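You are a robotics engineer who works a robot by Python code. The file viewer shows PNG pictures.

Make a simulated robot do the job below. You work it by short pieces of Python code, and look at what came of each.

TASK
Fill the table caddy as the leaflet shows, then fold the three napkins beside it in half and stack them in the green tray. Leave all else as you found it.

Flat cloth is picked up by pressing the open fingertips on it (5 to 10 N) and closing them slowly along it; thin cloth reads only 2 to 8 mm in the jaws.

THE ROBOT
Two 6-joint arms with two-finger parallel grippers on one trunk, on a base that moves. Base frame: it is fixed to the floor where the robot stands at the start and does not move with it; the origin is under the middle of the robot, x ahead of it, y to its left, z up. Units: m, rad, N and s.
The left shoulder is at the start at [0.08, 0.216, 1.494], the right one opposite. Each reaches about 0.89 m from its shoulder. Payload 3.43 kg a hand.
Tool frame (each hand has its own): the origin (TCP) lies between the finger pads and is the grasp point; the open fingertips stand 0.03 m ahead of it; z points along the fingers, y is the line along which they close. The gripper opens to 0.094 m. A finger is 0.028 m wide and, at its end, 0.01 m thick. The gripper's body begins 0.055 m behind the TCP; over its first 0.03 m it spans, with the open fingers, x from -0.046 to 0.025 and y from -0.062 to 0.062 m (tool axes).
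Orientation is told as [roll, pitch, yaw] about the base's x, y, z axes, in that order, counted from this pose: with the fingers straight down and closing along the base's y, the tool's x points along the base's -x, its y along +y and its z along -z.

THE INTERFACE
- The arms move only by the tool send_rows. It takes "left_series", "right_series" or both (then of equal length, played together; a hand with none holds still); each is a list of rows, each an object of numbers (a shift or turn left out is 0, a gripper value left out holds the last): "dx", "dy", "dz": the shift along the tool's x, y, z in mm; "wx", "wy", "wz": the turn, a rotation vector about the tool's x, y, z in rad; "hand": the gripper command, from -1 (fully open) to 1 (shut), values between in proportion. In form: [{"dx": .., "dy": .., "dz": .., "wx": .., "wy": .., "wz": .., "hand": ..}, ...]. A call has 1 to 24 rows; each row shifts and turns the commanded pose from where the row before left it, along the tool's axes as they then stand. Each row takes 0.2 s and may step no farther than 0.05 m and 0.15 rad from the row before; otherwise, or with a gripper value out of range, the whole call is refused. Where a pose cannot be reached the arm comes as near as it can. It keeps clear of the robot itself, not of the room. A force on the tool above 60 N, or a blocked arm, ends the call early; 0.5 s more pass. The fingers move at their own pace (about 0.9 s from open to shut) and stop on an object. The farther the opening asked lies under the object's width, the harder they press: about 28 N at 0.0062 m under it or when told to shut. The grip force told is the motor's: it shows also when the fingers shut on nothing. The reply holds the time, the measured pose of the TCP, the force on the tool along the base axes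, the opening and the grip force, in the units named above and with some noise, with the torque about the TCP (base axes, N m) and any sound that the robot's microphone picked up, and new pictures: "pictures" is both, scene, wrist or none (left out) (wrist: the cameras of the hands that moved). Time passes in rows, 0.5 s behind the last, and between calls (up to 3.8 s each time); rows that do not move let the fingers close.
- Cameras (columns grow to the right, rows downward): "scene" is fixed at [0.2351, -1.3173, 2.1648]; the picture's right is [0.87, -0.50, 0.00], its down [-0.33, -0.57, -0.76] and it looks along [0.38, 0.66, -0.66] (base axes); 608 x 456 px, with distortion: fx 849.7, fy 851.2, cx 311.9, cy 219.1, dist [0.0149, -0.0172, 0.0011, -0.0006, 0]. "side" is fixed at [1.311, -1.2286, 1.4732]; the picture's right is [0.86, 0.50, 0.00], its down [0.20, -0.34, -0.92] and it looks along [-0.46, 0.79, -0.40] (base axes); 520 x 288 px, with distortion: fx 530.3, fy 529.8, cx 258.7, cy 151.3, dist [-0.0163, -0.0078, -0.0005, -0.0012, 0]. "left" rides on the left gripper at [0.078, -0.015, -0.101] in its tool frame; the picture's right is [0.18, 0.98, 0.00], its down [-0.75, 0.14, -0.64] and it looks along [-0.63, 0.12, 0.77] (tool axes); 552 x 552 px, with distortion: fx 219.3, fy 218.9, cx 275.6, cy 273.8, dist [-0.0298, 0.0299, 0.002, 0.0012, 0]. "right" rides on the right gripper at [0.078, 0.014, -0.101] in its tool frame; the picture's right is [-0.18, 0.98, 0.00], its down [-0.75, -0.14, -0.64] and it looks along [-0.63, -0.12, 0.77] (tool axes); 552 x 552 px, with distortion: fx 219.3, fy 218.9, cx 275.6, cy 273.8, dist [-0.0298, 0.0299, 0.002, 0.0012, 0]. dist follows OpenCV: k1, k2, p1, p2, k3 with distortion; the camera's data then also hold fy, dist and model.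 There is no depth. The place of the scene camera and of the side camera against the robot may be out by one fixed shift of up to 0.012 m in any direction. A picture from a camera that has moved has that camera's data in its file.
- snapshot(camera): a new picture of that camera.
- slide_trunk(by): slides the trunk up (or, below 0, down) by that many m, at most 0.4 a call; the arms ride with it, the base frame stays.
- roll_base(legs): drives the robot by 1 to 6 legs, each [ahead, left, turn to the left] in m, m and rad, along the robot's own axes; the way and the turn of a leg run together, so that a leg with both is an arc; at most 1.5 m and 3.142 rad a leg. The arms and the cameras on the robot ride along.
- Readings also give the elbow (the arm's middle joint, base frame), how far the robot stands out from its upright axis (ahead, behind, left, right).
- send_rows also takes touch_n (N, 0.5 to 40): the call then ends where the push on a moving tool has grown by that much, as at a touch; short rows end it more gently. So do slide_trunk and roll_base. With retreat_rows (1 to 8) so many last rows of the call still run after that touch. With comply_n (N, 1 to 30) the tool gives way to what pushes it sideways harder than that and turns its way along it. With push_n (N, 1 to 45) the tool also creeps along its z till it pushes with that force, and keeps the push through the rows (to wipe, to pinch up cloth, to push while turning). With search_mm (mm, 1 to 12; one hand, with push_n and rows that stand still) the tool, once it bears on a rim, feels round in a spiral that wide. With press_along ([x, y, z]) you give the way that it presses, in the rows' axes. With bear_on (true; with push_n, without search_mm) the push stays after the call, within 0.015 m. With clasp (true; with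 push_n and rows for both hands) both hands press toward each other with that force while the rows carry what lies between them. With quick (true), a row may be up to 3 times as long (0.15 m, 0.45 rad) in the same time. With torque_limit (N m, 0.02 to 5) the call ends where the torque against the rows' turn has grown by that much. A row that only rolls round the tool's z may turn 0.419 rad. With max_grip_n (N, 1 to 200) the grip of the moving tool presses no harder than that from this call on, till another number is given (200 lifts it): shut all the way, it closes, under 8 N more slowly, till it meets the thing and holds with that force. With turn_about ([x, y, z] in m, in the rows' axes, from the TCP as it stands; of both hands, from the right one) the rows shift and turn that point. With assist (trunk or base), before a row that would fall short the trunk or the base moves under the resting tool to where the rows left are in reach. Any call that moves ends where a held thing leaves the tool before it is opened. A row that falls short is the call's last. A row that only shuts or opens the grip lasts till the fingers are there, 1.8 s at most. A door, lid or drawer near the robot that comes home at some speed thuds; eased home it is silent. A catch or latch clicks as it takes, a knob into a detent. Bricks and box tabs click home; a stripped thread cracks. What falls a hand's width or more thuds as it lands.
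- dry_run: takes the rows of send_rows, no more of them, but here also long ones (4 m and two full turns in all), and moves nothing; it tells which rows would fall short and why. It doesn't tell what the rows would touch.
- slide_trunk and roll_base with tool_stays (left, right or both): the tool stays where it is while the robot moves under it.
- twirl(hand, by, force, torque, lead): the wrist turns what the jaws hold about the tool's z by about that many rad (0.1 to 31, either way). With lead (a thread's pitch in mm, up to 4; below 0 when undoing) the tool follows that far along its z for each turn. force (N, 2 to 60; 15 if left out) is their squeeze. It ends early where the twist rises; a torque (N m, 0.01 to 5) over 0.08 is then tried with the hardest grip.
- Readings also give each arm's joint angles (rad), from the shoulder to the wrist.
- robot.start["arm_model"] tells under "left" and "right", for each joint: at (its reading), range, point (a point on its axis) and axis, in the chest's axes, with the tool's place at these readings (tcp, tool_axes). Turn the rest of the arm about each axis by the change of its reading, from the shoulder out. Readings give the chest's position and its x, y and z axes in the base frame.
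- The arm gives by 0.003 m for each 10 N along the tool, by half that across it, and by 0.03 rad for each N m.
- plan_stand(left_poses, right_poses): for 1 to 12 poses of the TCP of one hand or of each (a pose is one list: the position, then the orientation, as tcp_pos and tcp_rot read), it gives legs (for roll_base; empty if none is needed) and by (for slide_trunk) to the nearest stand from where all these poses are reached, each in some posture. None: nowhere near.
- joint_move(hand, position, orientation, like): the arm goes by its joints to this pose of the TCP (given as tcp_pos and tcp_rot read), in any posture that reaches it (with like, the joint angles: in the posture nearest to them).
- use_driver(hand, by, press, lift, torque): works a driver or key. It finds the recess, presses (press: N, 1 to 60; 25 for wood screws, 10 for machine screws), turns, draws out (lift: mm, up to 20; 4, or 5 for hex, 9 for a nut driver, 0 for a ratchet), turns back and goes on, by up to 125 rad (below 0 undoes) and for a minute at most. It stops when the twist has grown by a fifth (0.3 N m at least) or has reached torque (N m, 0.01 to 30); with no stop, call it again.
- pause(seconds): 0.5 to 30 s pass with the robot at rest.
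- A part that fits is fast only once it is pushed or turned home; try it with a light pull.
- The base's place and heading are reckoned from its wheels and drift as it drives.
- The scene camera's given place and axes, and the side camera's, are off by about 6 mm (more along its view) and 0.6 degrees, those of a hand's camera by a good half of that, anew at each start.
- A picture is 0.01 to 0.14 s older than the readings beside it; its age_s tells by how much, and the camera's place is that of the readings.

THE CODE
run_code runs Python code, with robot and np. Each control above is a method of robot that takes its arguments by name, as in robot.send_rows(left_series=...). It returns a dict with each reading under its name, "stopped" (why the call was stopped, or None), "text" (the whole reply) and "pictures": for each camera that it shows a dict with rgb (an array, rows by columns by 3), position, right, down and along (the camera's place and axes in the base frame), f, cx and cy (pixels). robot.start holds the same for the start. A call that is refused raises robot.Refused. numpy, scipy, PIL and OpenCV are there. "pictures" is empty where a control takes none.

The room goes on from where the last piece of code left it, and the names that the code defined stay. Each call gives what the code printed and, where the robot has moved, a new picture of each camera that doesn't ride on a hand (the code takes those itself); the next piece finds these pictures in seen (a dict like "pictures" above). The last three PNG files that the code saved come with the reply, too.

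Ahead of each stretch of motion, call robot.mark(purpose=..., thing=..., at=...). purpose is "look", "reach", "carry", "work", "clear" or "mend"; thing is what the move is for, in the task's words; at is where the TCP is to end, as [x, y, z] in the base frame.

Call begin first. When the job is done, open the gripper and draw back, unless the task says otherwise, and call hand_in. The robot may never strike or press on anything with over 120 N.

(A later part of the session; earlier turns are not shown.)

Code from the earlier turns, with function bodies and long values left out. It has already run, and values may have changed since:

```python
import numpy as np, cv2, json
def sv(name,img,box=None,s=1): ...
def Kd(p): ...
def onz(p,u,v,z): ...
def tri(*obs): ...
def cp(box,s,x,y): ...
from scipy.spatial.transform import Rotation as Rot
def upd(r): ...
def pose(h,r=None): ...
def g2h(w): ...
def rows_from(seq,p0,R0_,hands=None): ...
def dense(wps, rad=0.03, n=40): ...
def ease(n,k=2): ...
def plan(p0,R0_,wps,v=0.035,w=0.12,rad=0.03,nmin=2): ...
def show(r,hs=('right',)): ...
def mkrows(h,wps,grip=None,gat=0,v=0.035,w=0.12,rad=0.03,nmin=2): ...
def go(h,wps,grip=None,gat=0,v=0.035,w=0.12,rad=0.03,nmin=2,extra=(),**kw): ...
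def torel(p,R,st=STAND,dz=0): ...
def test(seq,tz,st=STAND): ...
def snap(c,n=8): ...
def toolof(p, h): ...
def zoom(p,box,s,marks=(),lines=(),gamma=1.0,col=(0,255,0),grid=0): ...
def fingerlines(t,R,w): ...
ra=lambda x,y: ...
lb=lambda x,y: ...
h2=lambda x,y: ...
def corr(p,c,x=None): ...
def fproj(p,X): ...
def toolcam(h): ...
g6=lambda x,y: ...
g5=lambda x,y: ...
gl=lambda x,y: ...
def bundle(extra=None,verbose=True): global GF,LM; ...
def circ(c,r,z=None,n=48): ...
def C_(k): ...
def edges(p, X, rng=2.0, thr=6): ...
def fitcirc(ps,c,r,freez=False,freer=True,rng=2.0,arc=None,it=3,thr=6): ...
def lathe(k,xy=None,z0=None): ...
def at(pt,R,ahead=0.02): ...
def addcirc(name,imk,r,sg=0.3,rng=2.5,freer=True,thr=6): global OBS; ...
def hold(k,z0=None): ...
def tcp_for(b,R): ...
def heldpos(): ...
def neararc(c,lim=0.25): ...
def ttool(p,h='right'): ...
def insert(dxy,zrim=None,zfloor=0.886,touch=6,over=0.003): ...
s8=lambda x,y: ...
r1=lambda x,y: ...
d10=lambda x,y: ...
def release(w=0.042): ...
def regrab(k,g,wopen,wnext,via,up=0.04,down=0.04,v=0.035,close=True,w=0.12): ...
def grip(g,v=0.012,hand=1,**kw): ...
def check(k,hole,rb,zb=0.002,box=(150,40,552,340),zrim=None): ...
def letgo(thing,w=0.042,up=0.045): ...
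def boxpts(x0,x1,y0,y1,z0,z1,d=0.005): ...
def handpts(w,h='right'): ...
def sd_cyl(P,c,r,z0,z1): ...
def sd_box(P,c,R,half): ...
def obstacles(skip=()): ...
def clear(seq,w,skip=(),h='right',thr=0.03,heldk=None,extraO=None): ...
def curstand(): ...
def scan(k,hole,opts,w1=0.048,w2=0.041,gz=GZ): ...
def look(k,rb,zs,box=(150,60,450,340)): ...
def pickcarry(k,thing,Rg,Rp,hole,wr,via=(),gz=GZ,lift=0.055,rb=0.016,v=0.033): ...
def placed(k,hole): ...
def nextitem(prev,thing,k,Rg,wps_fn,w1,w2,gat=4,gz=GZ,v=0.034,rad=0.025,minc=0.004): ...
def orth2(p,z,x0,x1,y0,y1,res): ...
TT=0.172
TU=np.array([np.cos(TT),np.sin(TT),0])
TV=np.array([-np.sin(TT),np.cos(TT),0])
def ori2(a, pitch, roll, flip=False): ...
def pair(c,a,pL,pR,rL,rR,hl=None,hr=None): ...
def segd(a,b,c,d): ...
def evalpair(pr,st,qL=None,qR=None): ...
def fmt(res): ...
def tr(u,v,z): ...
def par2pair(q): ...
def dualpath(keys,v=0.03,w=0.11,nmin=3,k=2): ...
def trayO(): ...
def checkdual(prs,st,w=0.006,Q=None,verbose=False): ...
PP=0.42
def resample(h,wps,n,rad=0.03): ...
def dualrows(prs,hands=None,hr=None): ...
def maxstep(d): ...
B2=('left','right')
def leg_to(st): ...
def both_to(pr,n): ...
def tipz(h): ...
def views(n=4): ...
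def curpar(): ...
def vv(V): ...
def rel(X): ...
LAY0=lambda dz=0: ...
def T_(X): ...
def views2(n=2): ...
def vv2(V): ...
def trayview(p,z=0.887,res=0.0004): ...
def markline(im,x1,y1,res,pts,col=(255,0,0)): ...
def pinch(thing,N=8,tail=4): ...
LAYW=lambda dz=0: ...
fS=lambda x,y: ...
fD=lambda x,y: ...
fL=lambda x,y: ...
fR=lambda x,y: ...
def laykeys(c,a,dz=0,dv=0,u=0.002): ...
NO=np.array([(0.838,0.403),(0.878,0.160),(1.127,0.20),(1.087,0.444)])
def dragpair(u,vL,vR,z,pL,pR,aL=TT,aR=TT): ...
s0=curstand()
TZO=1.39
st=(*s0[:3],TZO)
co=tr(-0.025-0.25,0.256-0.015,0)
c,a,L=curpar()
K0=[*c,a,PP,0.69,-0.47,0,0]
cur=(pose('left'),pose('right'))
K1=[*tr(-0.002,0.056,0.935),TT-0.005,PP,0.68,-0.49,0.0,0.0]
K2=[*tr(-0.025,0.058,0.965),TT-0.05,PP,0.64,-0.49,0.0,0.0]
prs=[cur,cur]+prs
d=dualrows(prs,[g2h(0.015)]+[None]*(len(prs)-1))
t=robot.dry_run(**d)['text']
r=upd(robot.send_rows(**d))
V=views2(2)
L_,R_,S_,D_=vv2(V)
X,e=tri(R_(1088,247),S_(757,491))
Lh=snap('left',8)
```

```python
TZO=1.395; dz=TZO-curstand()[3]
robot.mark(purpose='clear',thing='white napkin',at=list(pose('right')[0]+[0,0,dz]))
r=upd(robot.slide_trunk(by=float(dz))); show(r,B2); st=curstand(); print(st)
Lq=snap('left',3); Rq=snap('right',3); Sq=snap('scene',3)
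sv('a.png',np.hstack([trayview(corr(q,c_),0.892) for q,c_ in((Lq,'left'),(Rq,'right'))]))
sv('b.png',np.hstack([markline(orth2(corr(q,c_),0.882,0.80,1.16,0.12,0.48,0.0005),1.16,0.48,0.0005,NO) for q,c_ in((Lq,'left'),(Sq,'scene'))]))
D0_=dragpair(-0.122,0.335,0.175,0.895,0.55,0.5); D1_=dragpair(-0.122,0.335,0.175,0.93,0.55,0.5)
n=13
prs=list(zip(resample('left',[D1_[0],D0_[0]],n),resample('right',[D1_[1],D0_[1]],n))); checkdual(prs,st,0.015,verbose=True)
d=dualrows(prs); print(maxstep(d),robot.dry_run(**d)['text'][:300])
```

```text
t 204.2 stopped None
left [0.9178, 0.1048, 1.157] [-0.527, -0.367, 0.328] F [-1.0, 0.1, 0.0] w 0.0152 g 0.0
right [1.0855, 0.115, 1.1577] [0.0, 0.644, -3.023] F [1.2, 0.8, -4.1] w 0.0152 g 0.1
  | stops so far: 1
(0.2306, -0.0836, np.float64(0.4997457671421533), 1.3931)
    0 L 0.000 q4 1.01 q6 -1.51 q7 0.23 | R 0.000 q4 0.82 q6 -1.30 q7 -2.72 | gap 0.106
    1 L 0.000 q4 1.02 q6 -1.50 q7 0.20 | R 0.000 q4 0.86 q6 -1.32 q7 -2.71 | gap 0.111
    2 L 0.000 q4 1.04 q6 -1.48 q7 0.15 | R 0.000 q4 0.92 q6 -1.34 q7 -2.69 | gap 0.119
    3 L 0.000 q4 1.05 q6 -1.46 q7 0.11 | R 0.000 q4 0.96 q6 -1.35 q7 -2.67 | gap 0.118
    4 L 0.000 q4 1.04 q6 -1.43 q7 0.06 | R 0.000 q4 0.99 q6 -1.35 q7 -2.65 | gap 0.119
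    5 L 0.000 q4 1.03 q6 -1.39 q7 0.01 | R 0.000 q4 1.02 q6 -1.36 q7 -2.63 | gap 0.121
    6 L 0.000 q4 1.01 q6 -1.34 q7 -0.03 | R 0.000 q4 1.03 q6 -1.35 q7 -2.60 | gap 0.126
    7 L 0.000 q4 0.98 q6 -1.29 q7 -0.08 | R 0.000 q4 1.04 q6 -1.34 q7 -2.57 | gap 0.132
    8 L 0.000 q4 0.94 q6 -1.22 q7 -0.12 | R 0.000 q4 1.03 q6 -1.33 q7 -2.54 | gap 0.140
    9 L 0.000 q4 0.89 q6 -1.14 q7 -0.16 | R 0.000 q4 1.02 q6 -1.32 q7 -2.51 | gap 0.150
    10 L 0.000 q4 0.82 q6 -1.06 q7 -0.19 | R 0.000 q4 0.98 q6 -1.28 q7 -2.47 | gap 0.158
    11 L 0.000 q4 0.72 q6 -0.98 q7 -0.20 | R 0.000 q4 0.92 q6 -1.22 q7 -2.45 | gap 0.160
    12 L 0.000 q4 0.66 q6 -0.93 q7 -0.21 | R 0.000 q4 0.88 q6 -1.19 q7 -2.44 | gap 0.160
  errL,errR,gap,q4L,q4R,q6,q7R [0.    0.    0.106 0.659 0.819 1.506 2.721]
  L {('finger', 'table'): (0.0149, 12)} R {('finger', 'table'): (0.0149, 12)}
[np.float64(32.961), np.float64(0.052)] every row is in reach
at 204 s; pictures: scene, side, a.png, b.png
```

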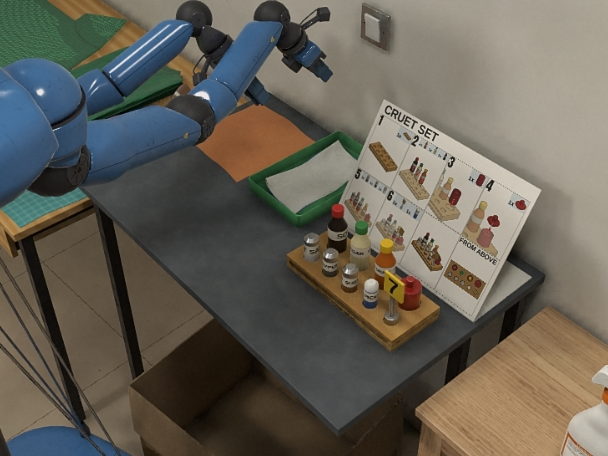

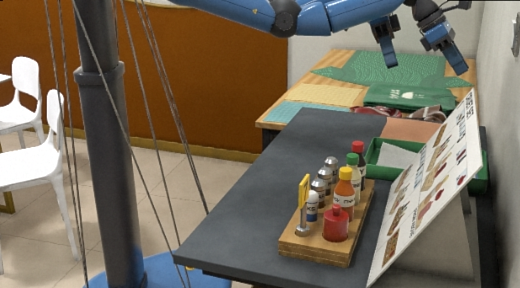

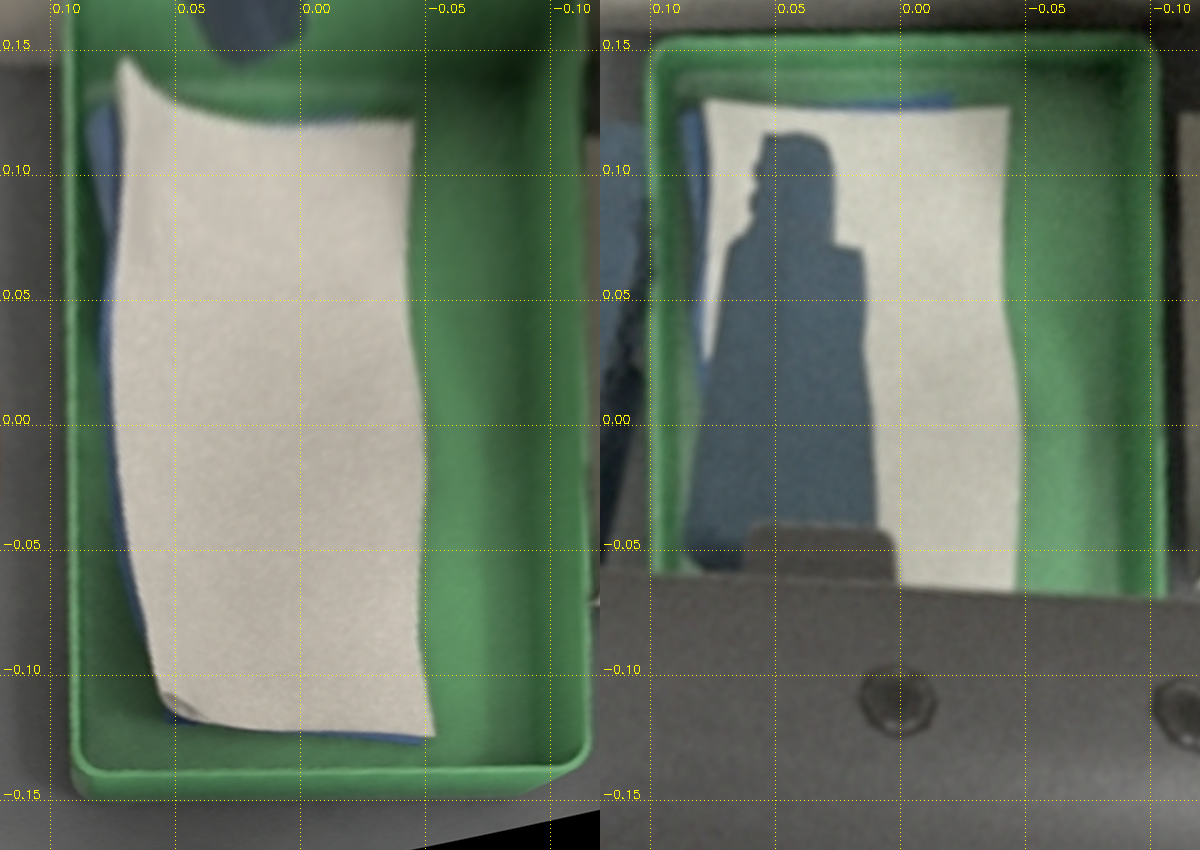

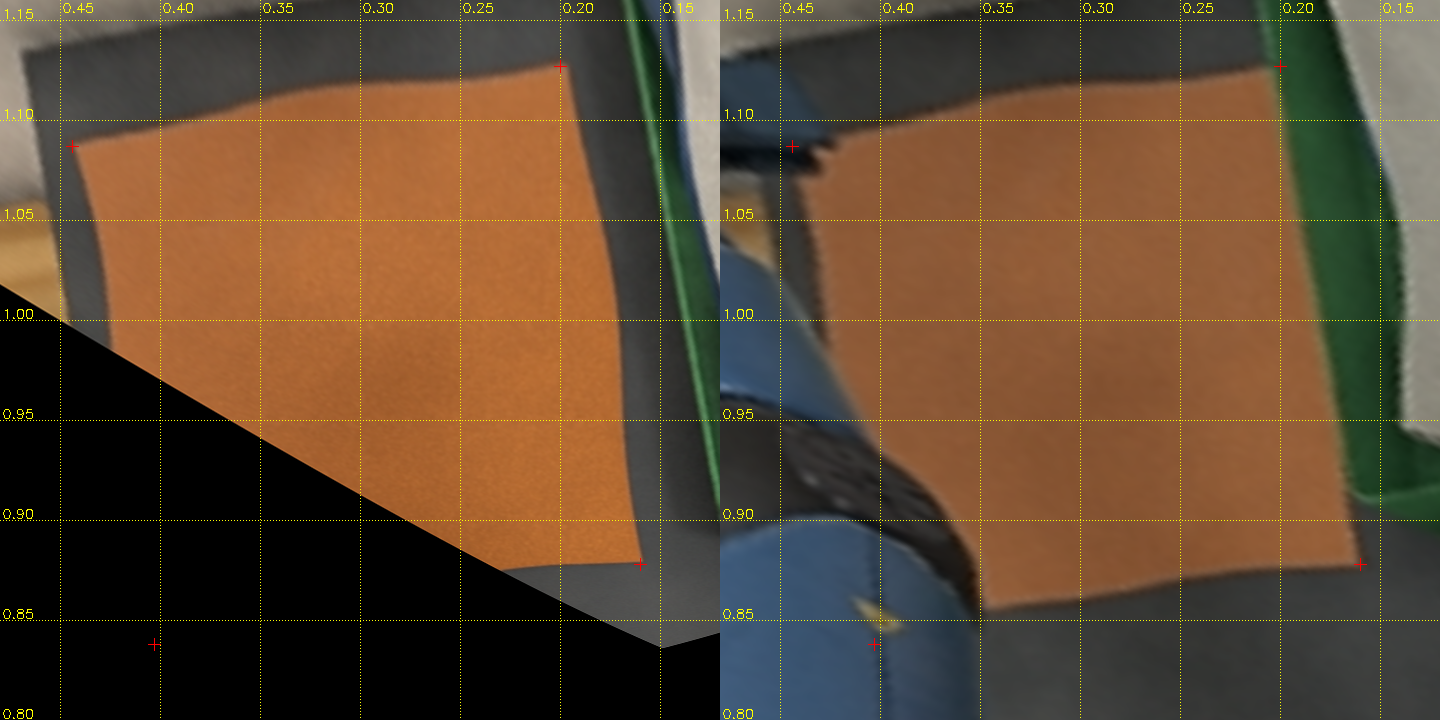

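```python
D0_=dragpair(-0.122,0.332,0.182,0.8855,0.55,0.5); D1_=dragpair(-0.122,0.332,0.182,0.925,0.55,0.5)
n=14
prs=list(zip(resample('left',[D1_[0],D0_[0]],n),resample('right',[D1_[1],D0_[1]],n)))
# split the last step so that the arrival is gentle
def mid(a,b,t): return (a[0]+(b[0]-a[0])*t,a[1]@Rot.from_rotvec(Rot.from_matrix(a[1].T@b[1]).as_rotvec()*t).as_matrix())
prs=prs[:-1]+[tuple(mid(prs[-2][i],prs[-1][i],0.7) for i in(0,1)),prs[-1]]
checkdual(prs,st,0.05)
hands=[None]*len(prs); hands[5]=g2h(0.05)
d=dualrows(prs,hands); t=robot.dry_run(**d)['text']; print(maxstep(d),t[:300]); assert t.startswith('every row')
robot.mark(purpose='reach',thing='orange napkin',at=list(prs[-1][1][0]))
r=upd(robot.send_rows(**d)); show(r,B2); print(tipz('left'),tipz('right'))
Lq=snap('left',2); Rq=snap('right',2); Sq=snap('scene',2)
sv('a.png',np.hstack([zoom(Lq,(0,0,552,450),1.45,gamma=0.9),zoom(Rq,(0,0,552,450),1.45,gamma=0.9)]))
```

```text
errL,errR,gap,q4L,q4R,q6,q7R [0.    0.    0.106 0.605 0.808 1.506 2.721]
  L {('finger', 'table'): (0.0054, 14)} R {('finger', 'table'): (0.0054, 14)}
[np.float64(30.631), np.float64(0.048)] every row is in reach
t 207.7 stopped None
left [0.8684, 0.3592, 0.9198] [-0.002, -0.55, 0.176] F [0.4, 1.0, 0.5] w 0.0502 g 0.1
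right [0.8963, 0.2116, 0.9194] [-0.002, 0.499, -2.972] F [0.9, 1.3, -2.2] w 0.0502 g 0.0
  | left joints allow a turn about the tool's z of: [2.793, -3.142]
  | right joints allow a turn about the tool's z of: [5.411, -0.524]
  | stops so far: 1
[np.float64(0.887), np.float64(0.8869)] [np.float64(0.8864), np.float64(0.8863)]
at 208 s; pictures: scene, side, a.png
```

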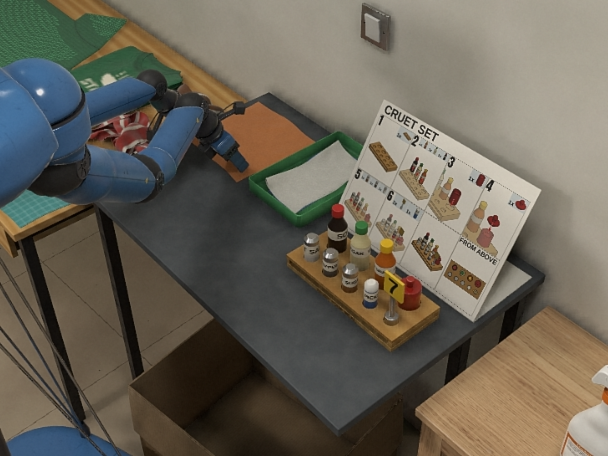

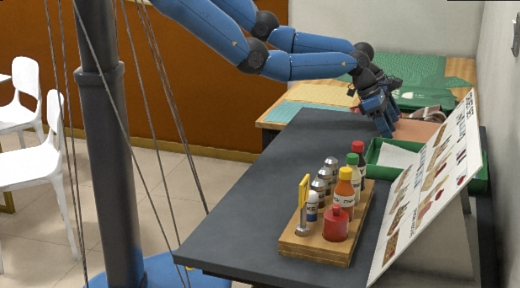

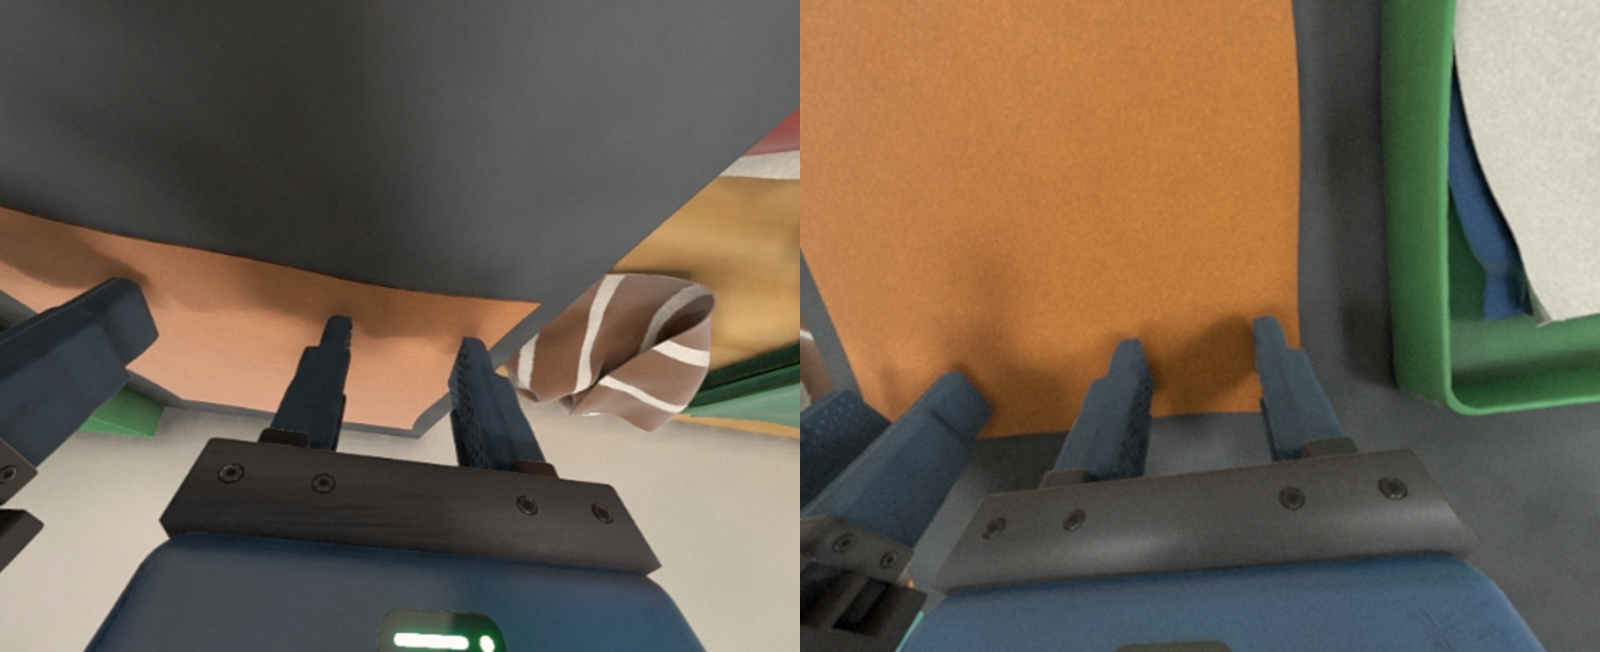

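```python
def slide_rows(steps,pre=5):
    d={}
    for h in B2:
        R=pose(h)[1]; rows=[{} for i in range(pre)]
        for s in steps:
            v=R.T@(s*(-TU-0.06*TV))*1000; rows.append(dict(dx=float(v[0]),dy=float(v[1]),dz=float(v[2])))
        d[h+'_series']=rows
    return d
d=slide_rows([0.005,0.011,0.016,0.018,0.014,0.006]); print(robot.dry_run(**d)['text'][:200])
robot.mark(purpose='work',thing='orange napkin',at=list(pose('right')[0]-0.25*(TU+0.06*TV)))
r=upd(robot.send_rows(**d,push_n=5)); show(r,B2); print(tipz('left'),tipz('right'))
Lq=snap('left',2); Rq=snap('right',2); Sq=snap('scene',2)
sv('a.png',np.hstack([zoom(Lq,(0,0,552,450),1.45,gamma=0.9),zoom(Rq,(0,0,552,450),1.45,gamma=0.9)]))
sv('b.png',zoom(Sq,(120,70,340,230),5,gamma=0.8))
```

```text
every row is in reach
t 210.3 stopped None
left [0.8221, 0.3465, 0.9134] [-0.002, -0.593, 0.18] F [13.8, 3.3, 22.8] w 0.0502 g 0.2
right [0.8483, 0.2003, 0.9139] [-0.004, 0.543, -2.967] F [18.2, 4.3, 25.5] w 0.0502 g 0.0
  | left joints allow a turn about the tool's z of: [2.793, -3.142]
  | right joints allow a turn about the tool's z of: [5.236, -0.524]
  | stops so far: 1
[np.float64(0.8807), np.float64(0.8806)] [np.float64(0.8811), np.float64(0.8809)]
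at 210 s; pictures: scene, side, a.png, b.png
```

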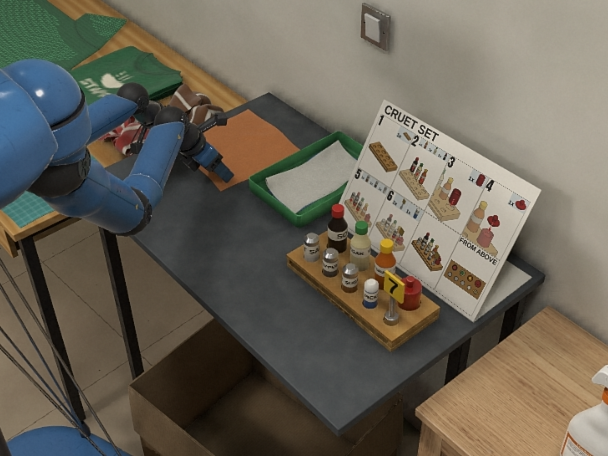

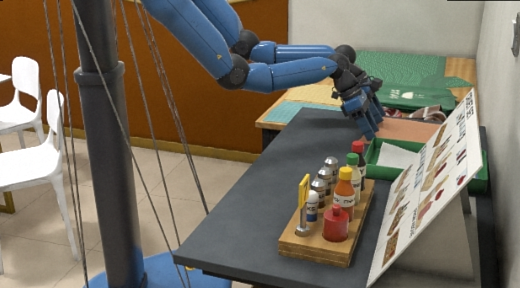

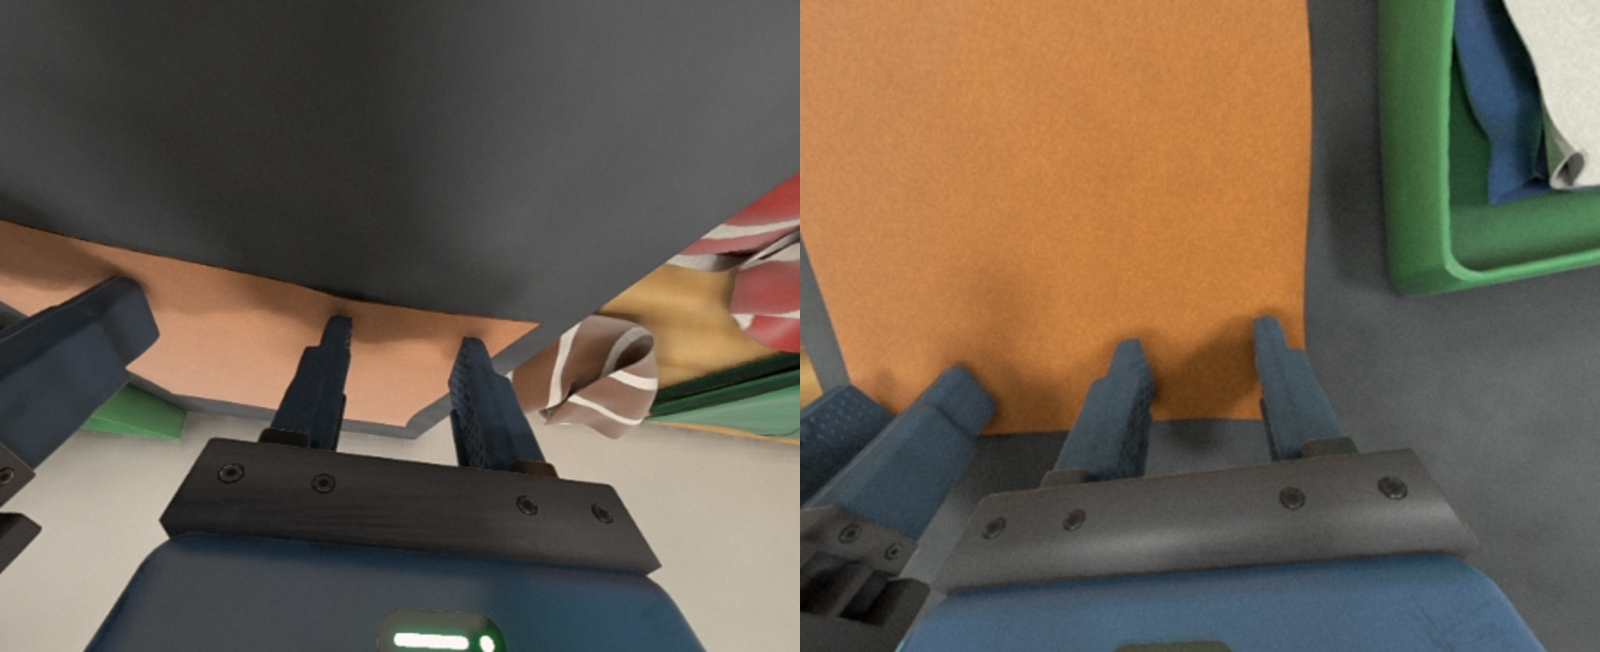

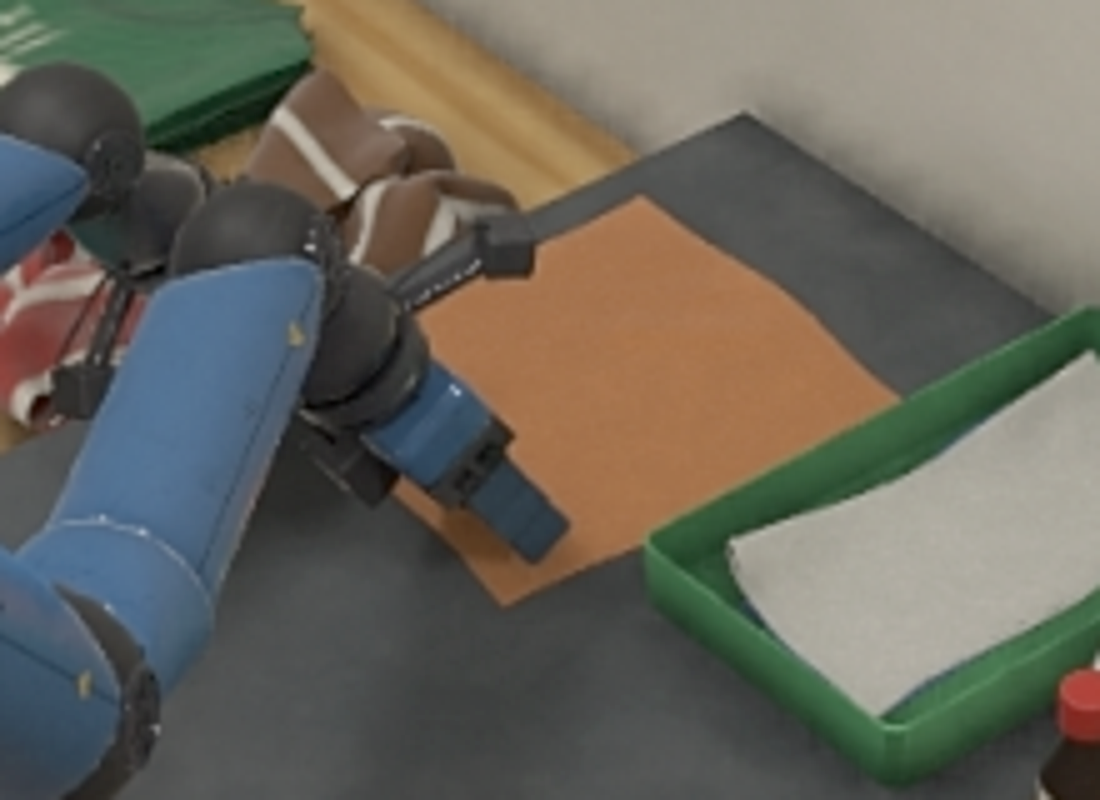

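```python
steps=np.array([0.004,0.009,0.014]+[0.019]*8+[0.012,0.005]); S=np.cumsum(steps); print(S[-1])
P0=dragpair(-0.17,0.329,0.179,0.882,0.55,0.5); prs=[]
for s in S:
    f=min(1,s/0.13); f=f*f*(3-2*f)*0.5+f*0.5
    prs.append(dragpair(-0.17-s,0.329-0.06*s,0.179-0.06*s,0.882,0.55-0.27*f,0.5-0.2*f))
checkdual(prs,curstand(),0.05)
d={h+'_series':rows_from([p[i] for p in prs],*P0[i]) for i,h in enumerate(B2)}
t=robot.dry_run(**d)['text']; print(maxstep(d),t[:300]); assert t.startswith('every row')
robot.mark(purpose='work',thing='orange napkin',at=list(prs[-1][1][0]))
r=upd(robot.send_rows(**d,push_n=2.5)); show(r,B2); print(tipz('left'),tipz('right'))
Lq=snap('left',2); Rq=snap('right',2); Sq=snap('scene',3); Dq=snap('side',2)
sv('a.png',np.hstack([zoom(Lq,(0,0,552,450),1.45,gamma=0.9),zoom(Rq,(0,0,552,450),1.45,gamma=0.9)]))
sv('b.png',np.hstack([orth2(corr(q,c_),0.882,0.55,0.93,0.07,0.42,0.0005) for q,c_ in((Rq,'right'),(Sq,'scene'))]))
```

```text
0.196
  errL,errR,gap,q4L,q4R,q6,q7R [0.    0.    0.146 1.019 1.077 1.687 2.399]
  L {('finger', 'table'): (0.0019, 12)} R {('finger', 'table'): (0.0019, 12)}
[np.float64(19.034), np.float64(0.048)] every row is in reach
t 213.3 stopped None
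left [0.6372, 0.3022, 0.9136] [-0.002, -0.316, 0.183] F [15.3, 4.6, 21.8] w 0.0502 g 0.1
right [0.66, 0.1564, 0.9139] [-0.003, 0.332, -2.964] F [18.0, 6.6, 21.3] w 0.0498 g 0.0
  | left joints allow a turn about the tool's z of: [2.793, -3.142]
  | right joints allow a turn about the tool's z of: [5.236, -0.698]
  | stops so far: 1
[np.float64(0.8808), np.float64(0.8807)] [np.float64(0.8811), np.float64(0.8809)]
at 213 s; pictures: scene, side, a.png, b.png
```

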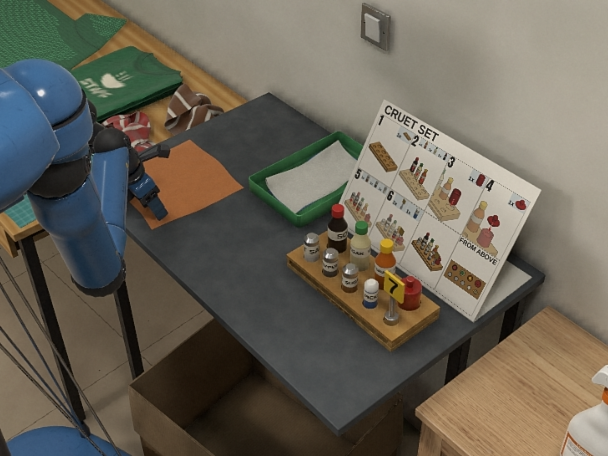

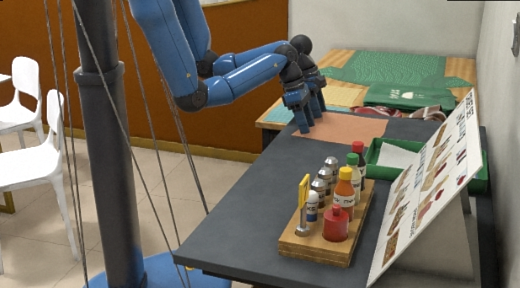

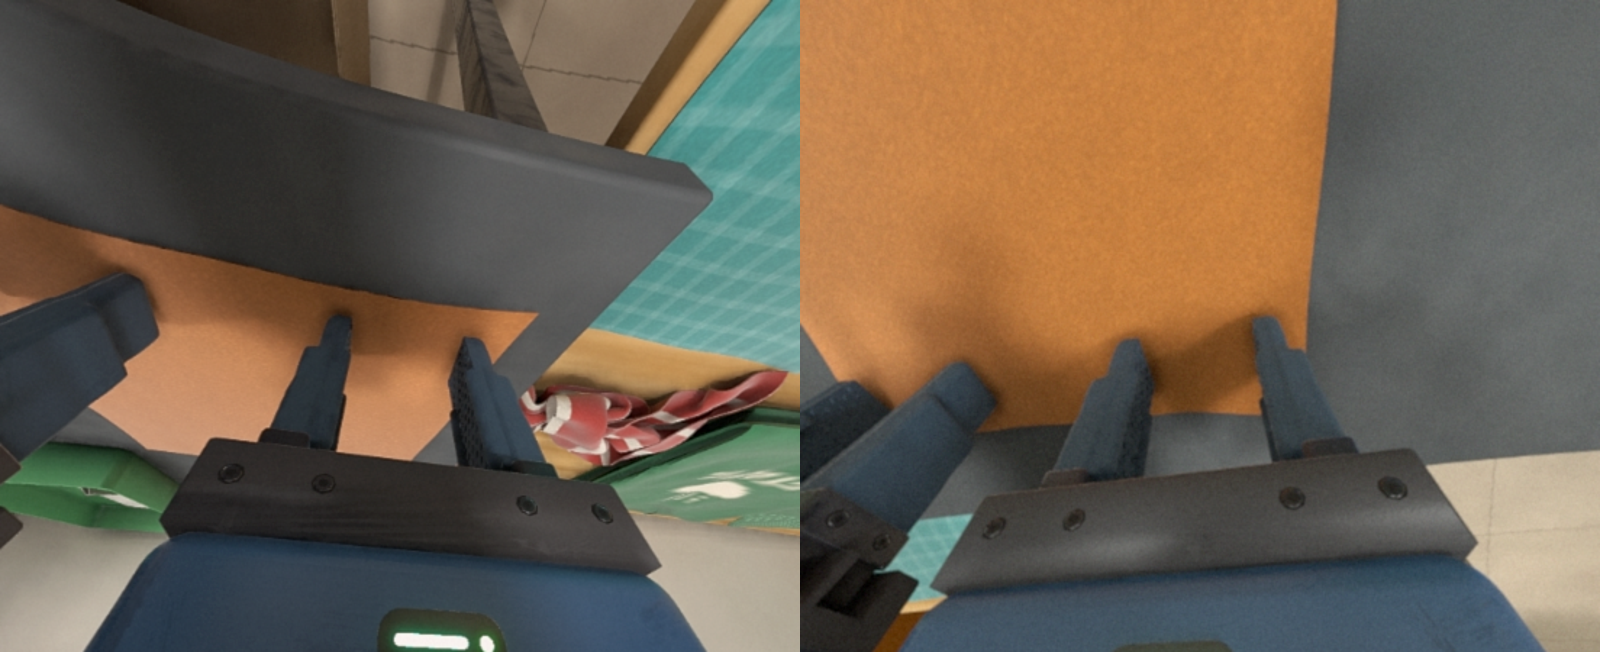

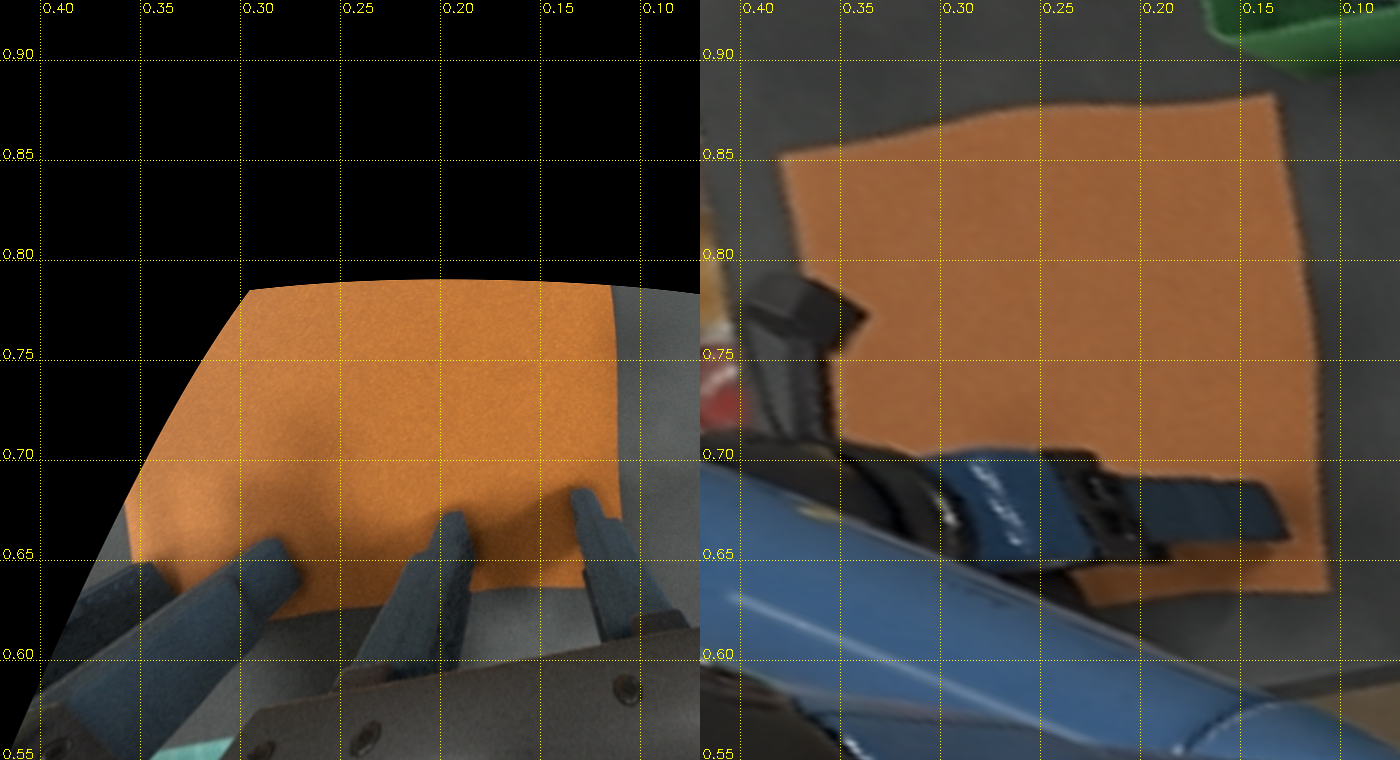

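```python
nl=onz(corr(Lq,'left'),*cp((0,0),1.45,538,314),0.882)[:2]
NO2=np.array([nl,(0.634,0.1055),(0.8835,0.133),(0.852,0.380)]); print(NO2,[round(np.linalg.norm(NO2[i]-NO2[i-1]),4) for i in range(4)])
ml,mr=(NO2[0]+NO2[3])/2,(NO2[1]+NO2[2])/2; AO=np.arctan2(*(mr-ml)[::-1]); eo=np.array([np.cos(AO),np.sin(AO)]); co=(ml+mr)/2+0.002*TU[:2]+0.004*eo; print(co,AO)
HL,HRt=0.088,0.086; st=curstand()
print(fmt(evalpair(par2pair([*co,0.892,AO,PP,PP,0,0,0]),st)))
cmd=[(pose(h)[0]-0.009*TU-[0,0,0.006],prs[-1][i][1]) for i,h in enumerate(B2)]
hov=par2pair([*co,0.922,AO,PP,PP,0,0.0,0])
def smooth(t): return t*t*(3-2*t)
n=17; seqs=[]
for i in(0,1):
    p0,Ra=cmd[i]; p1,Rb=hov[i]; w=Rot.from_matrix(Ra.T@Rb).as_rotvec(); s=[]
    fr=np.r_[0,0.01,ease(n-2)*0.99+0.01]; up=np.r_[0.3,0.62,0.85,np.ones(n-3)]; fw=np.r_[0.08,0.14,0.14+0.86*ease(n-2)]
    for k in range(n):
        p=p0+(p1-p0)*fw[k]; p[2]=p0[2]+(p1[2]-p0[2])*up[k]+0.008*np.sin(np.pi*fr[k]); s.append((p,Ra@Rot.from_rotvec(w*fr[k]).as_matrix()))
    seqs.append(s)
prh=list(zip(*seqs)); checkdual(prh,st,0.05)
from scipy.spatial import cKDTree
def handgap(pr,w=0.05):
    A=np.vstack(list(handpts(w,'left').values()))@pr[0][1].T+pr[0][0]; B=np.vstack(list(handpts(w,'right').values()))@pr[1][1].T+pr[1][0]
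    return cKDTree(A).query(B)[0].min()
print('hand gap',np.round([handgap(p) for p in prh],3))
print('tip z',np.round([[min((p[0]+p[1]@np.array([x,y,0.03]))[2] for x in(-.014,.014) for y in(-.036,.036)) for p in pr] for pr in prh],3).T)
d={h+'_series':rows_from(seqs[i],*cmd[i]) for i,h in enumerate(B2)}; print(maxstep(d),robot.dry_run(**d)['text'][:400])
```

```text
[[0.60347156 0.3484662 ]
 [0.634      0.1055    ]
 [0.8835     0.133     ]
 [0.852      0.38      ]] [np.float64(0.2505), np.float64(0.2449), np.float64(0.251), np.float64(0.249)]
[0.74571576 0.23811553] -1.4448688247500514
L 0.000 q4 0.73 q6 -1.65 q7 -1.93 | R 0.000 q4 0.77 q6 -1.83 q7 -0.77 | gap 0.159
  errL,errR,gap,q4L,q4R,q6,q7R [0.    0.    0.146 0.861 0.89  1.954 2.276]
  L {('finger', 'table'): (0.0059, 0)} R {('finger', 'table'): (0.006, 0)}
hand gap [0.046 0.047 0.048 0.048 0.047 0.043 0.037 0.028 0.021 0.024 0.033 0.044
 0.053 0.06  0.064 0.066 0.067]
tip z [[0.886 0.898 0.907 0.914 0.915 0.917 0.918 0.918 0.919 0.919 0.918 0.917
  0.916 0.915 0.913 0.912 0.912]
 [0.886 0.898 0.907 0.914 0.915 0.917 0.918 0.919 0.919 0.919 0.918 0.918
  0.916 0.915 0.913 0.912 0.912]]
[np.float64(14.253), np.float64(0.123)] every row is in reach
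at 213 s; pictures: scene, side
```

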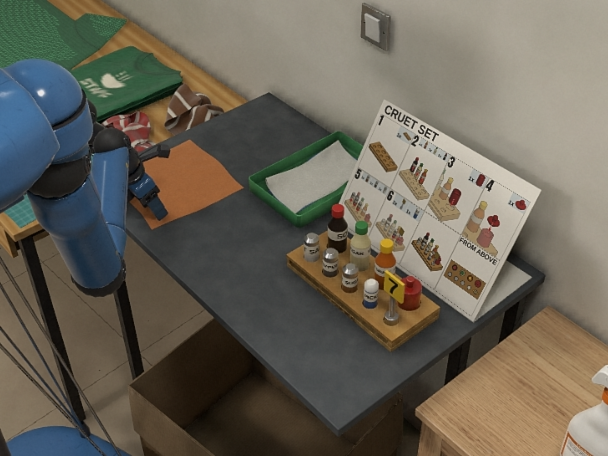

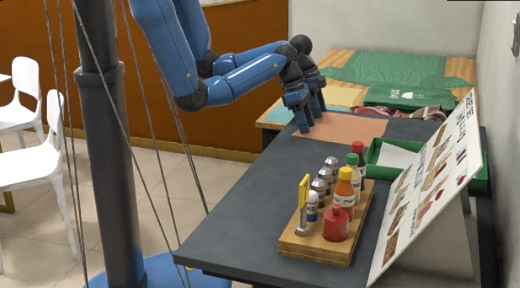

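```python
for i,sg in((0,0.008),(1,-0.008)):
    seqs[i]=[(p+sg*np.sin(np.pi*fr[k])*TV,R) for k,(p,R) in enumerate(seqs[i])]
prh=list(zip(*seqs)); print(min(handgap(p) for p in prh)); checkdual(prh,st,0.05)
d={h+'_series':rows_from(seqs[i],*cmd[i]) for i,h in enumerate(B2)}; t=robot.dry_run(**d)['text']; assert t.startswith('every row'),t
robot.mark(purpose='reach',thing='orange napkin',at=list(hov[1][0]))
r=upd(robot.send_rows(**d)); show(r,B2); print(tipz('left'),tipz('right'),curpar())
Lq=snap('left',2); Rq=snap('right',3)
ims=[markline(orth2(corr(q,c_),0.882,0.57,0.92,0.07,0.41,0.0005),0.92,0.41,0.0005,list(NO2)+[ml,mr]) for q,c_ in((Lq,'left'),(Rq,'right'))]
sv('a.png',np.hstack(ims)); sv('b.png',np.hstack([zoom(Lq,(0,0,552,552),1.45,gamma=0.9),zoom(Rq,(0,0,552,552),1.45,gamma=0.9)]))
```

```text
0.036377660856048155
  errL,errR,gap,q4L,q4R,q6,q7R [0.    0.    0.146 0.861 0.89  1.961 2.277]
  L {('finger', 'table'): (0.0059, 0)} R {('finger', 'table'): (0.006, 0)}
t 217.1 stopped None
left [0.7359, 0.3363, 0.9393] [0.002, -0.419, -1.443] F [0.3, 0.5, 2.0] w 0.0502 g 0.0
right [0.7574, 0.1611, 0.9384] [0.005, 0.417, 1.7] F [0.0, -0.7, -0.1] w 0.0502 g 0.0
  | left joints allow a turn about the tool's z of: [1.047, -4.887]
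  | right joints allow a turn about the tool's z of: [3.665, -2.094]
  | stops so far: 1
[np.float64(0.9061), np.float64(0.9063)] [np.float64(0.9052), np.float64(0.9054)] (array([0.74803588, 0.23762379, 0.91599732]), np.float64(-1.449602315893751), np.float64(0.1764696304209252))
at 217 s; pictures: scene, side, a.png, b.png
```

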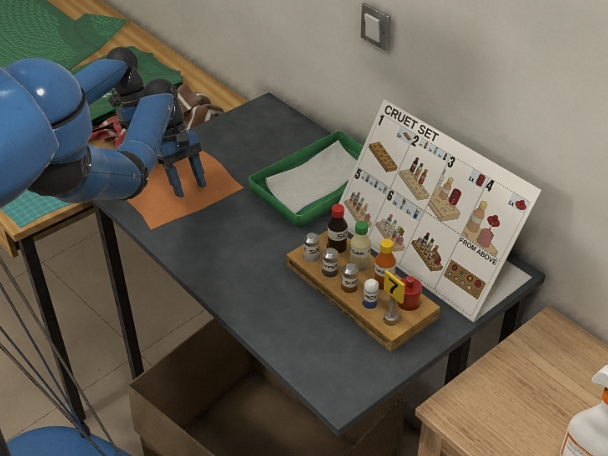

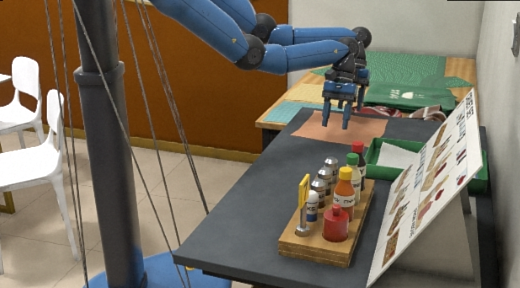

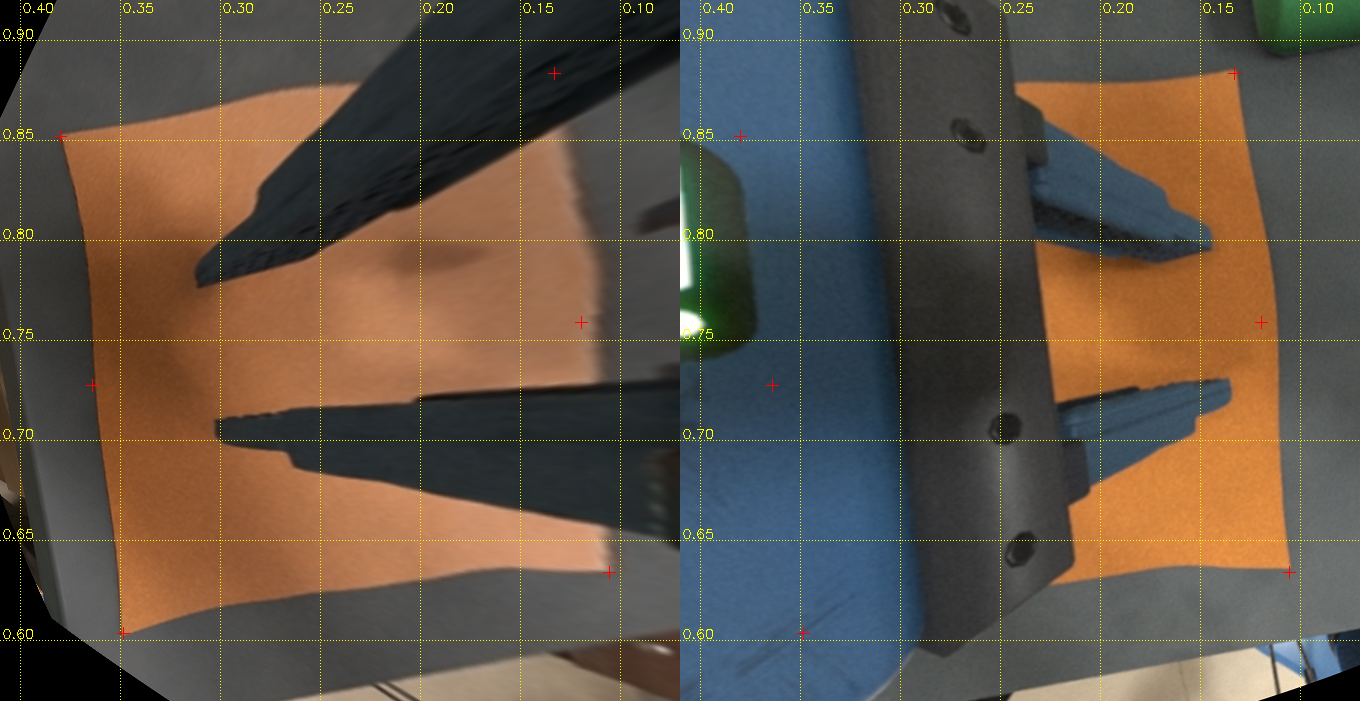

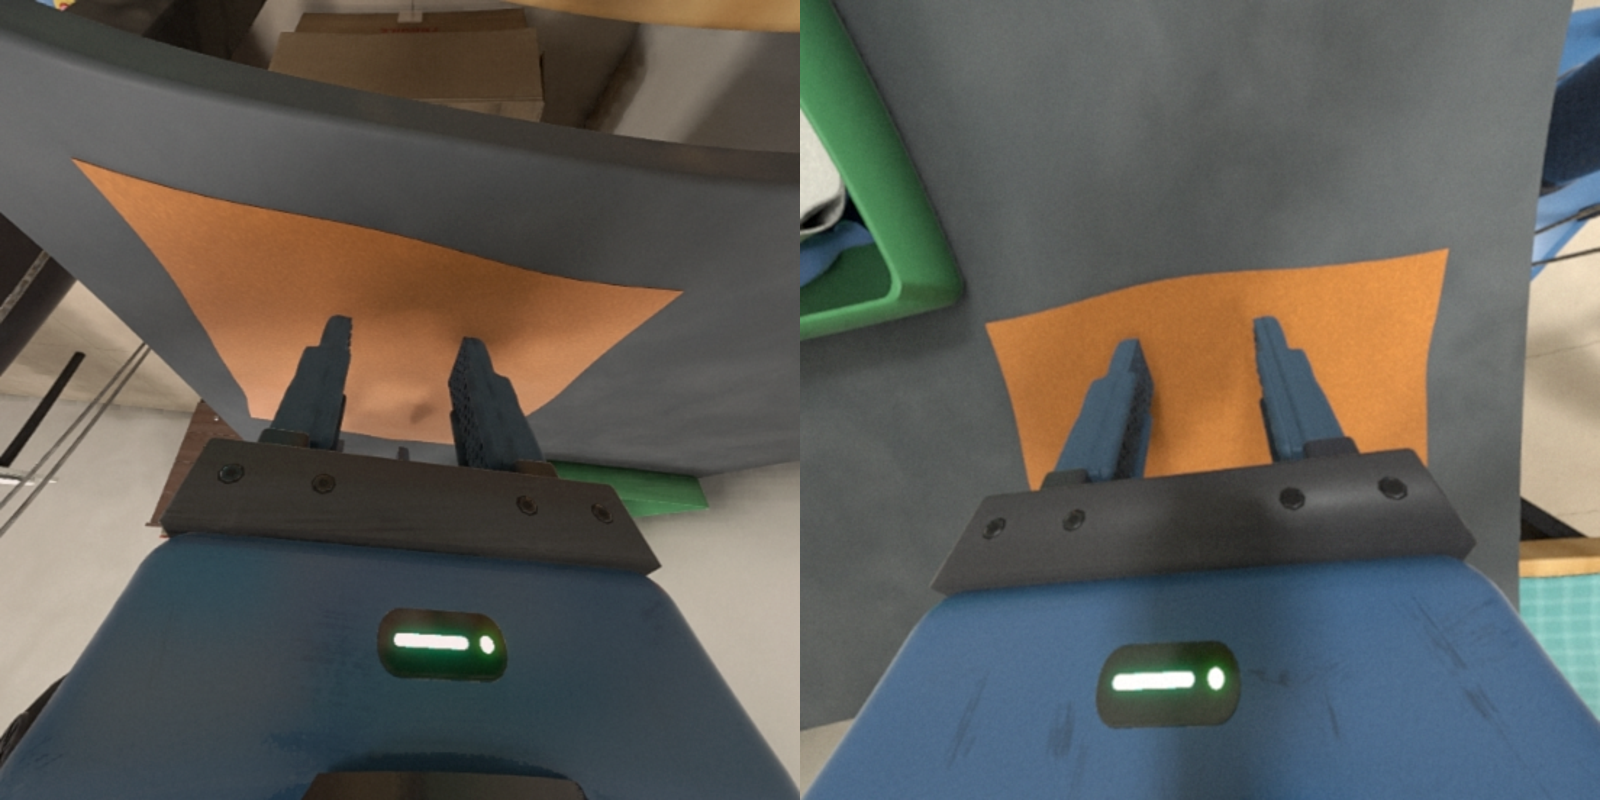

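```python
AO2=AO+0.008; co2=(ml+mr)/2+0.001*TU[:2]+0.004*eo
pin=par2pair([*co2,0.8935,AO2,PP,PP,0,0,0])
d=dualrows(both_to(pin,4)); t=robot.dry_run(**d)['text']; assert t.startswith('every row'),t
robot.mark(purpose='reach',thing='orange napkin',at=list(pin[1][0]))
r=upd(robot.send_rows(**d,touch_n=8)); show(r,B2); print(tipz('left'),tipz('right'),curpar())
assert max(tipz('left')+tipz('right'))<0.886
r=pinch('orange napkin',tail=3); print(curpar())
Lq=snap('left',2); Rq=snap('right',3); Sq=snap('scene',2); Dq=snap('side',2)
sv('a.png',np.hstack([zoom(Lq,(50,50,500,400),1.75,gamma=1),zoom(Rq,(50,50,500,400),1.75,gamma=1)]))
sv('b.png',np.hstack([zoom(Sq,(80,120,260,250),4.5),zoom(Dq,(275,60,405,160),5.85)[:585]]))
```

```text
t 218.6 stopped None
left [0.7309, 0.3353, 0.9164] [0.002, -0.417, -1.442] F [0.3, 0.1, 4.0] w 0.0502 g 0.2
right [0.7557, 0.1638, 0.9167] [-0.002, 0.424, 1.698] F [0.4, 0.8, -1.0] w 0.0502 g 0.0
  | left joints allow a turn about the tool's z of: [1.047, -4.887]
  | right joints allow a turn about the tool's z of: [3.665, -2.094]
  | stops so far: 1
[np.float64(0.8832), np.float64(0.8834)] [np.float64(0.8837), np.float64(0.8835)] (array([0.7447948 , 0.23844797, 0.8937302 ]), np.float64(-1.4272934929419003), np.float64(0.17344340391016547))
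t 227.0 stopped None
left [0.7296, 0.3329, 0.9142] [-0.004, -0.426, -1.433] F [-1.9, -0.4, 10.0] w 0.0036 g 3.5
right [0.7543, 0.1608, 0.914] [-0.009, 0.419, 1.7] F [-1.9, 2.2, 7.0] w 0.0033 g 3.3
  | left_mean force: [-1.3, 0.61, 7.82]
  | right_mean force: [-1.16, 1.53, 7.61]
  | left joints allow a turn about the tool's z of: [1.047, -4.887]
  | right joints allow a turn about the tool's z of: [3.665, -2.094]
  | stops so far: 1
[np.float64(0.8811), np.float64(0.8811)] [np.float64(0.881), np.float64(0.8808)]
(array([0.74351996, 0.23571025, 0.89129747]), np.float64(-1.426876430945971), np.float64(0.173706363593921))
at 227 s; pictures: scene, side, a.png, b.png
```

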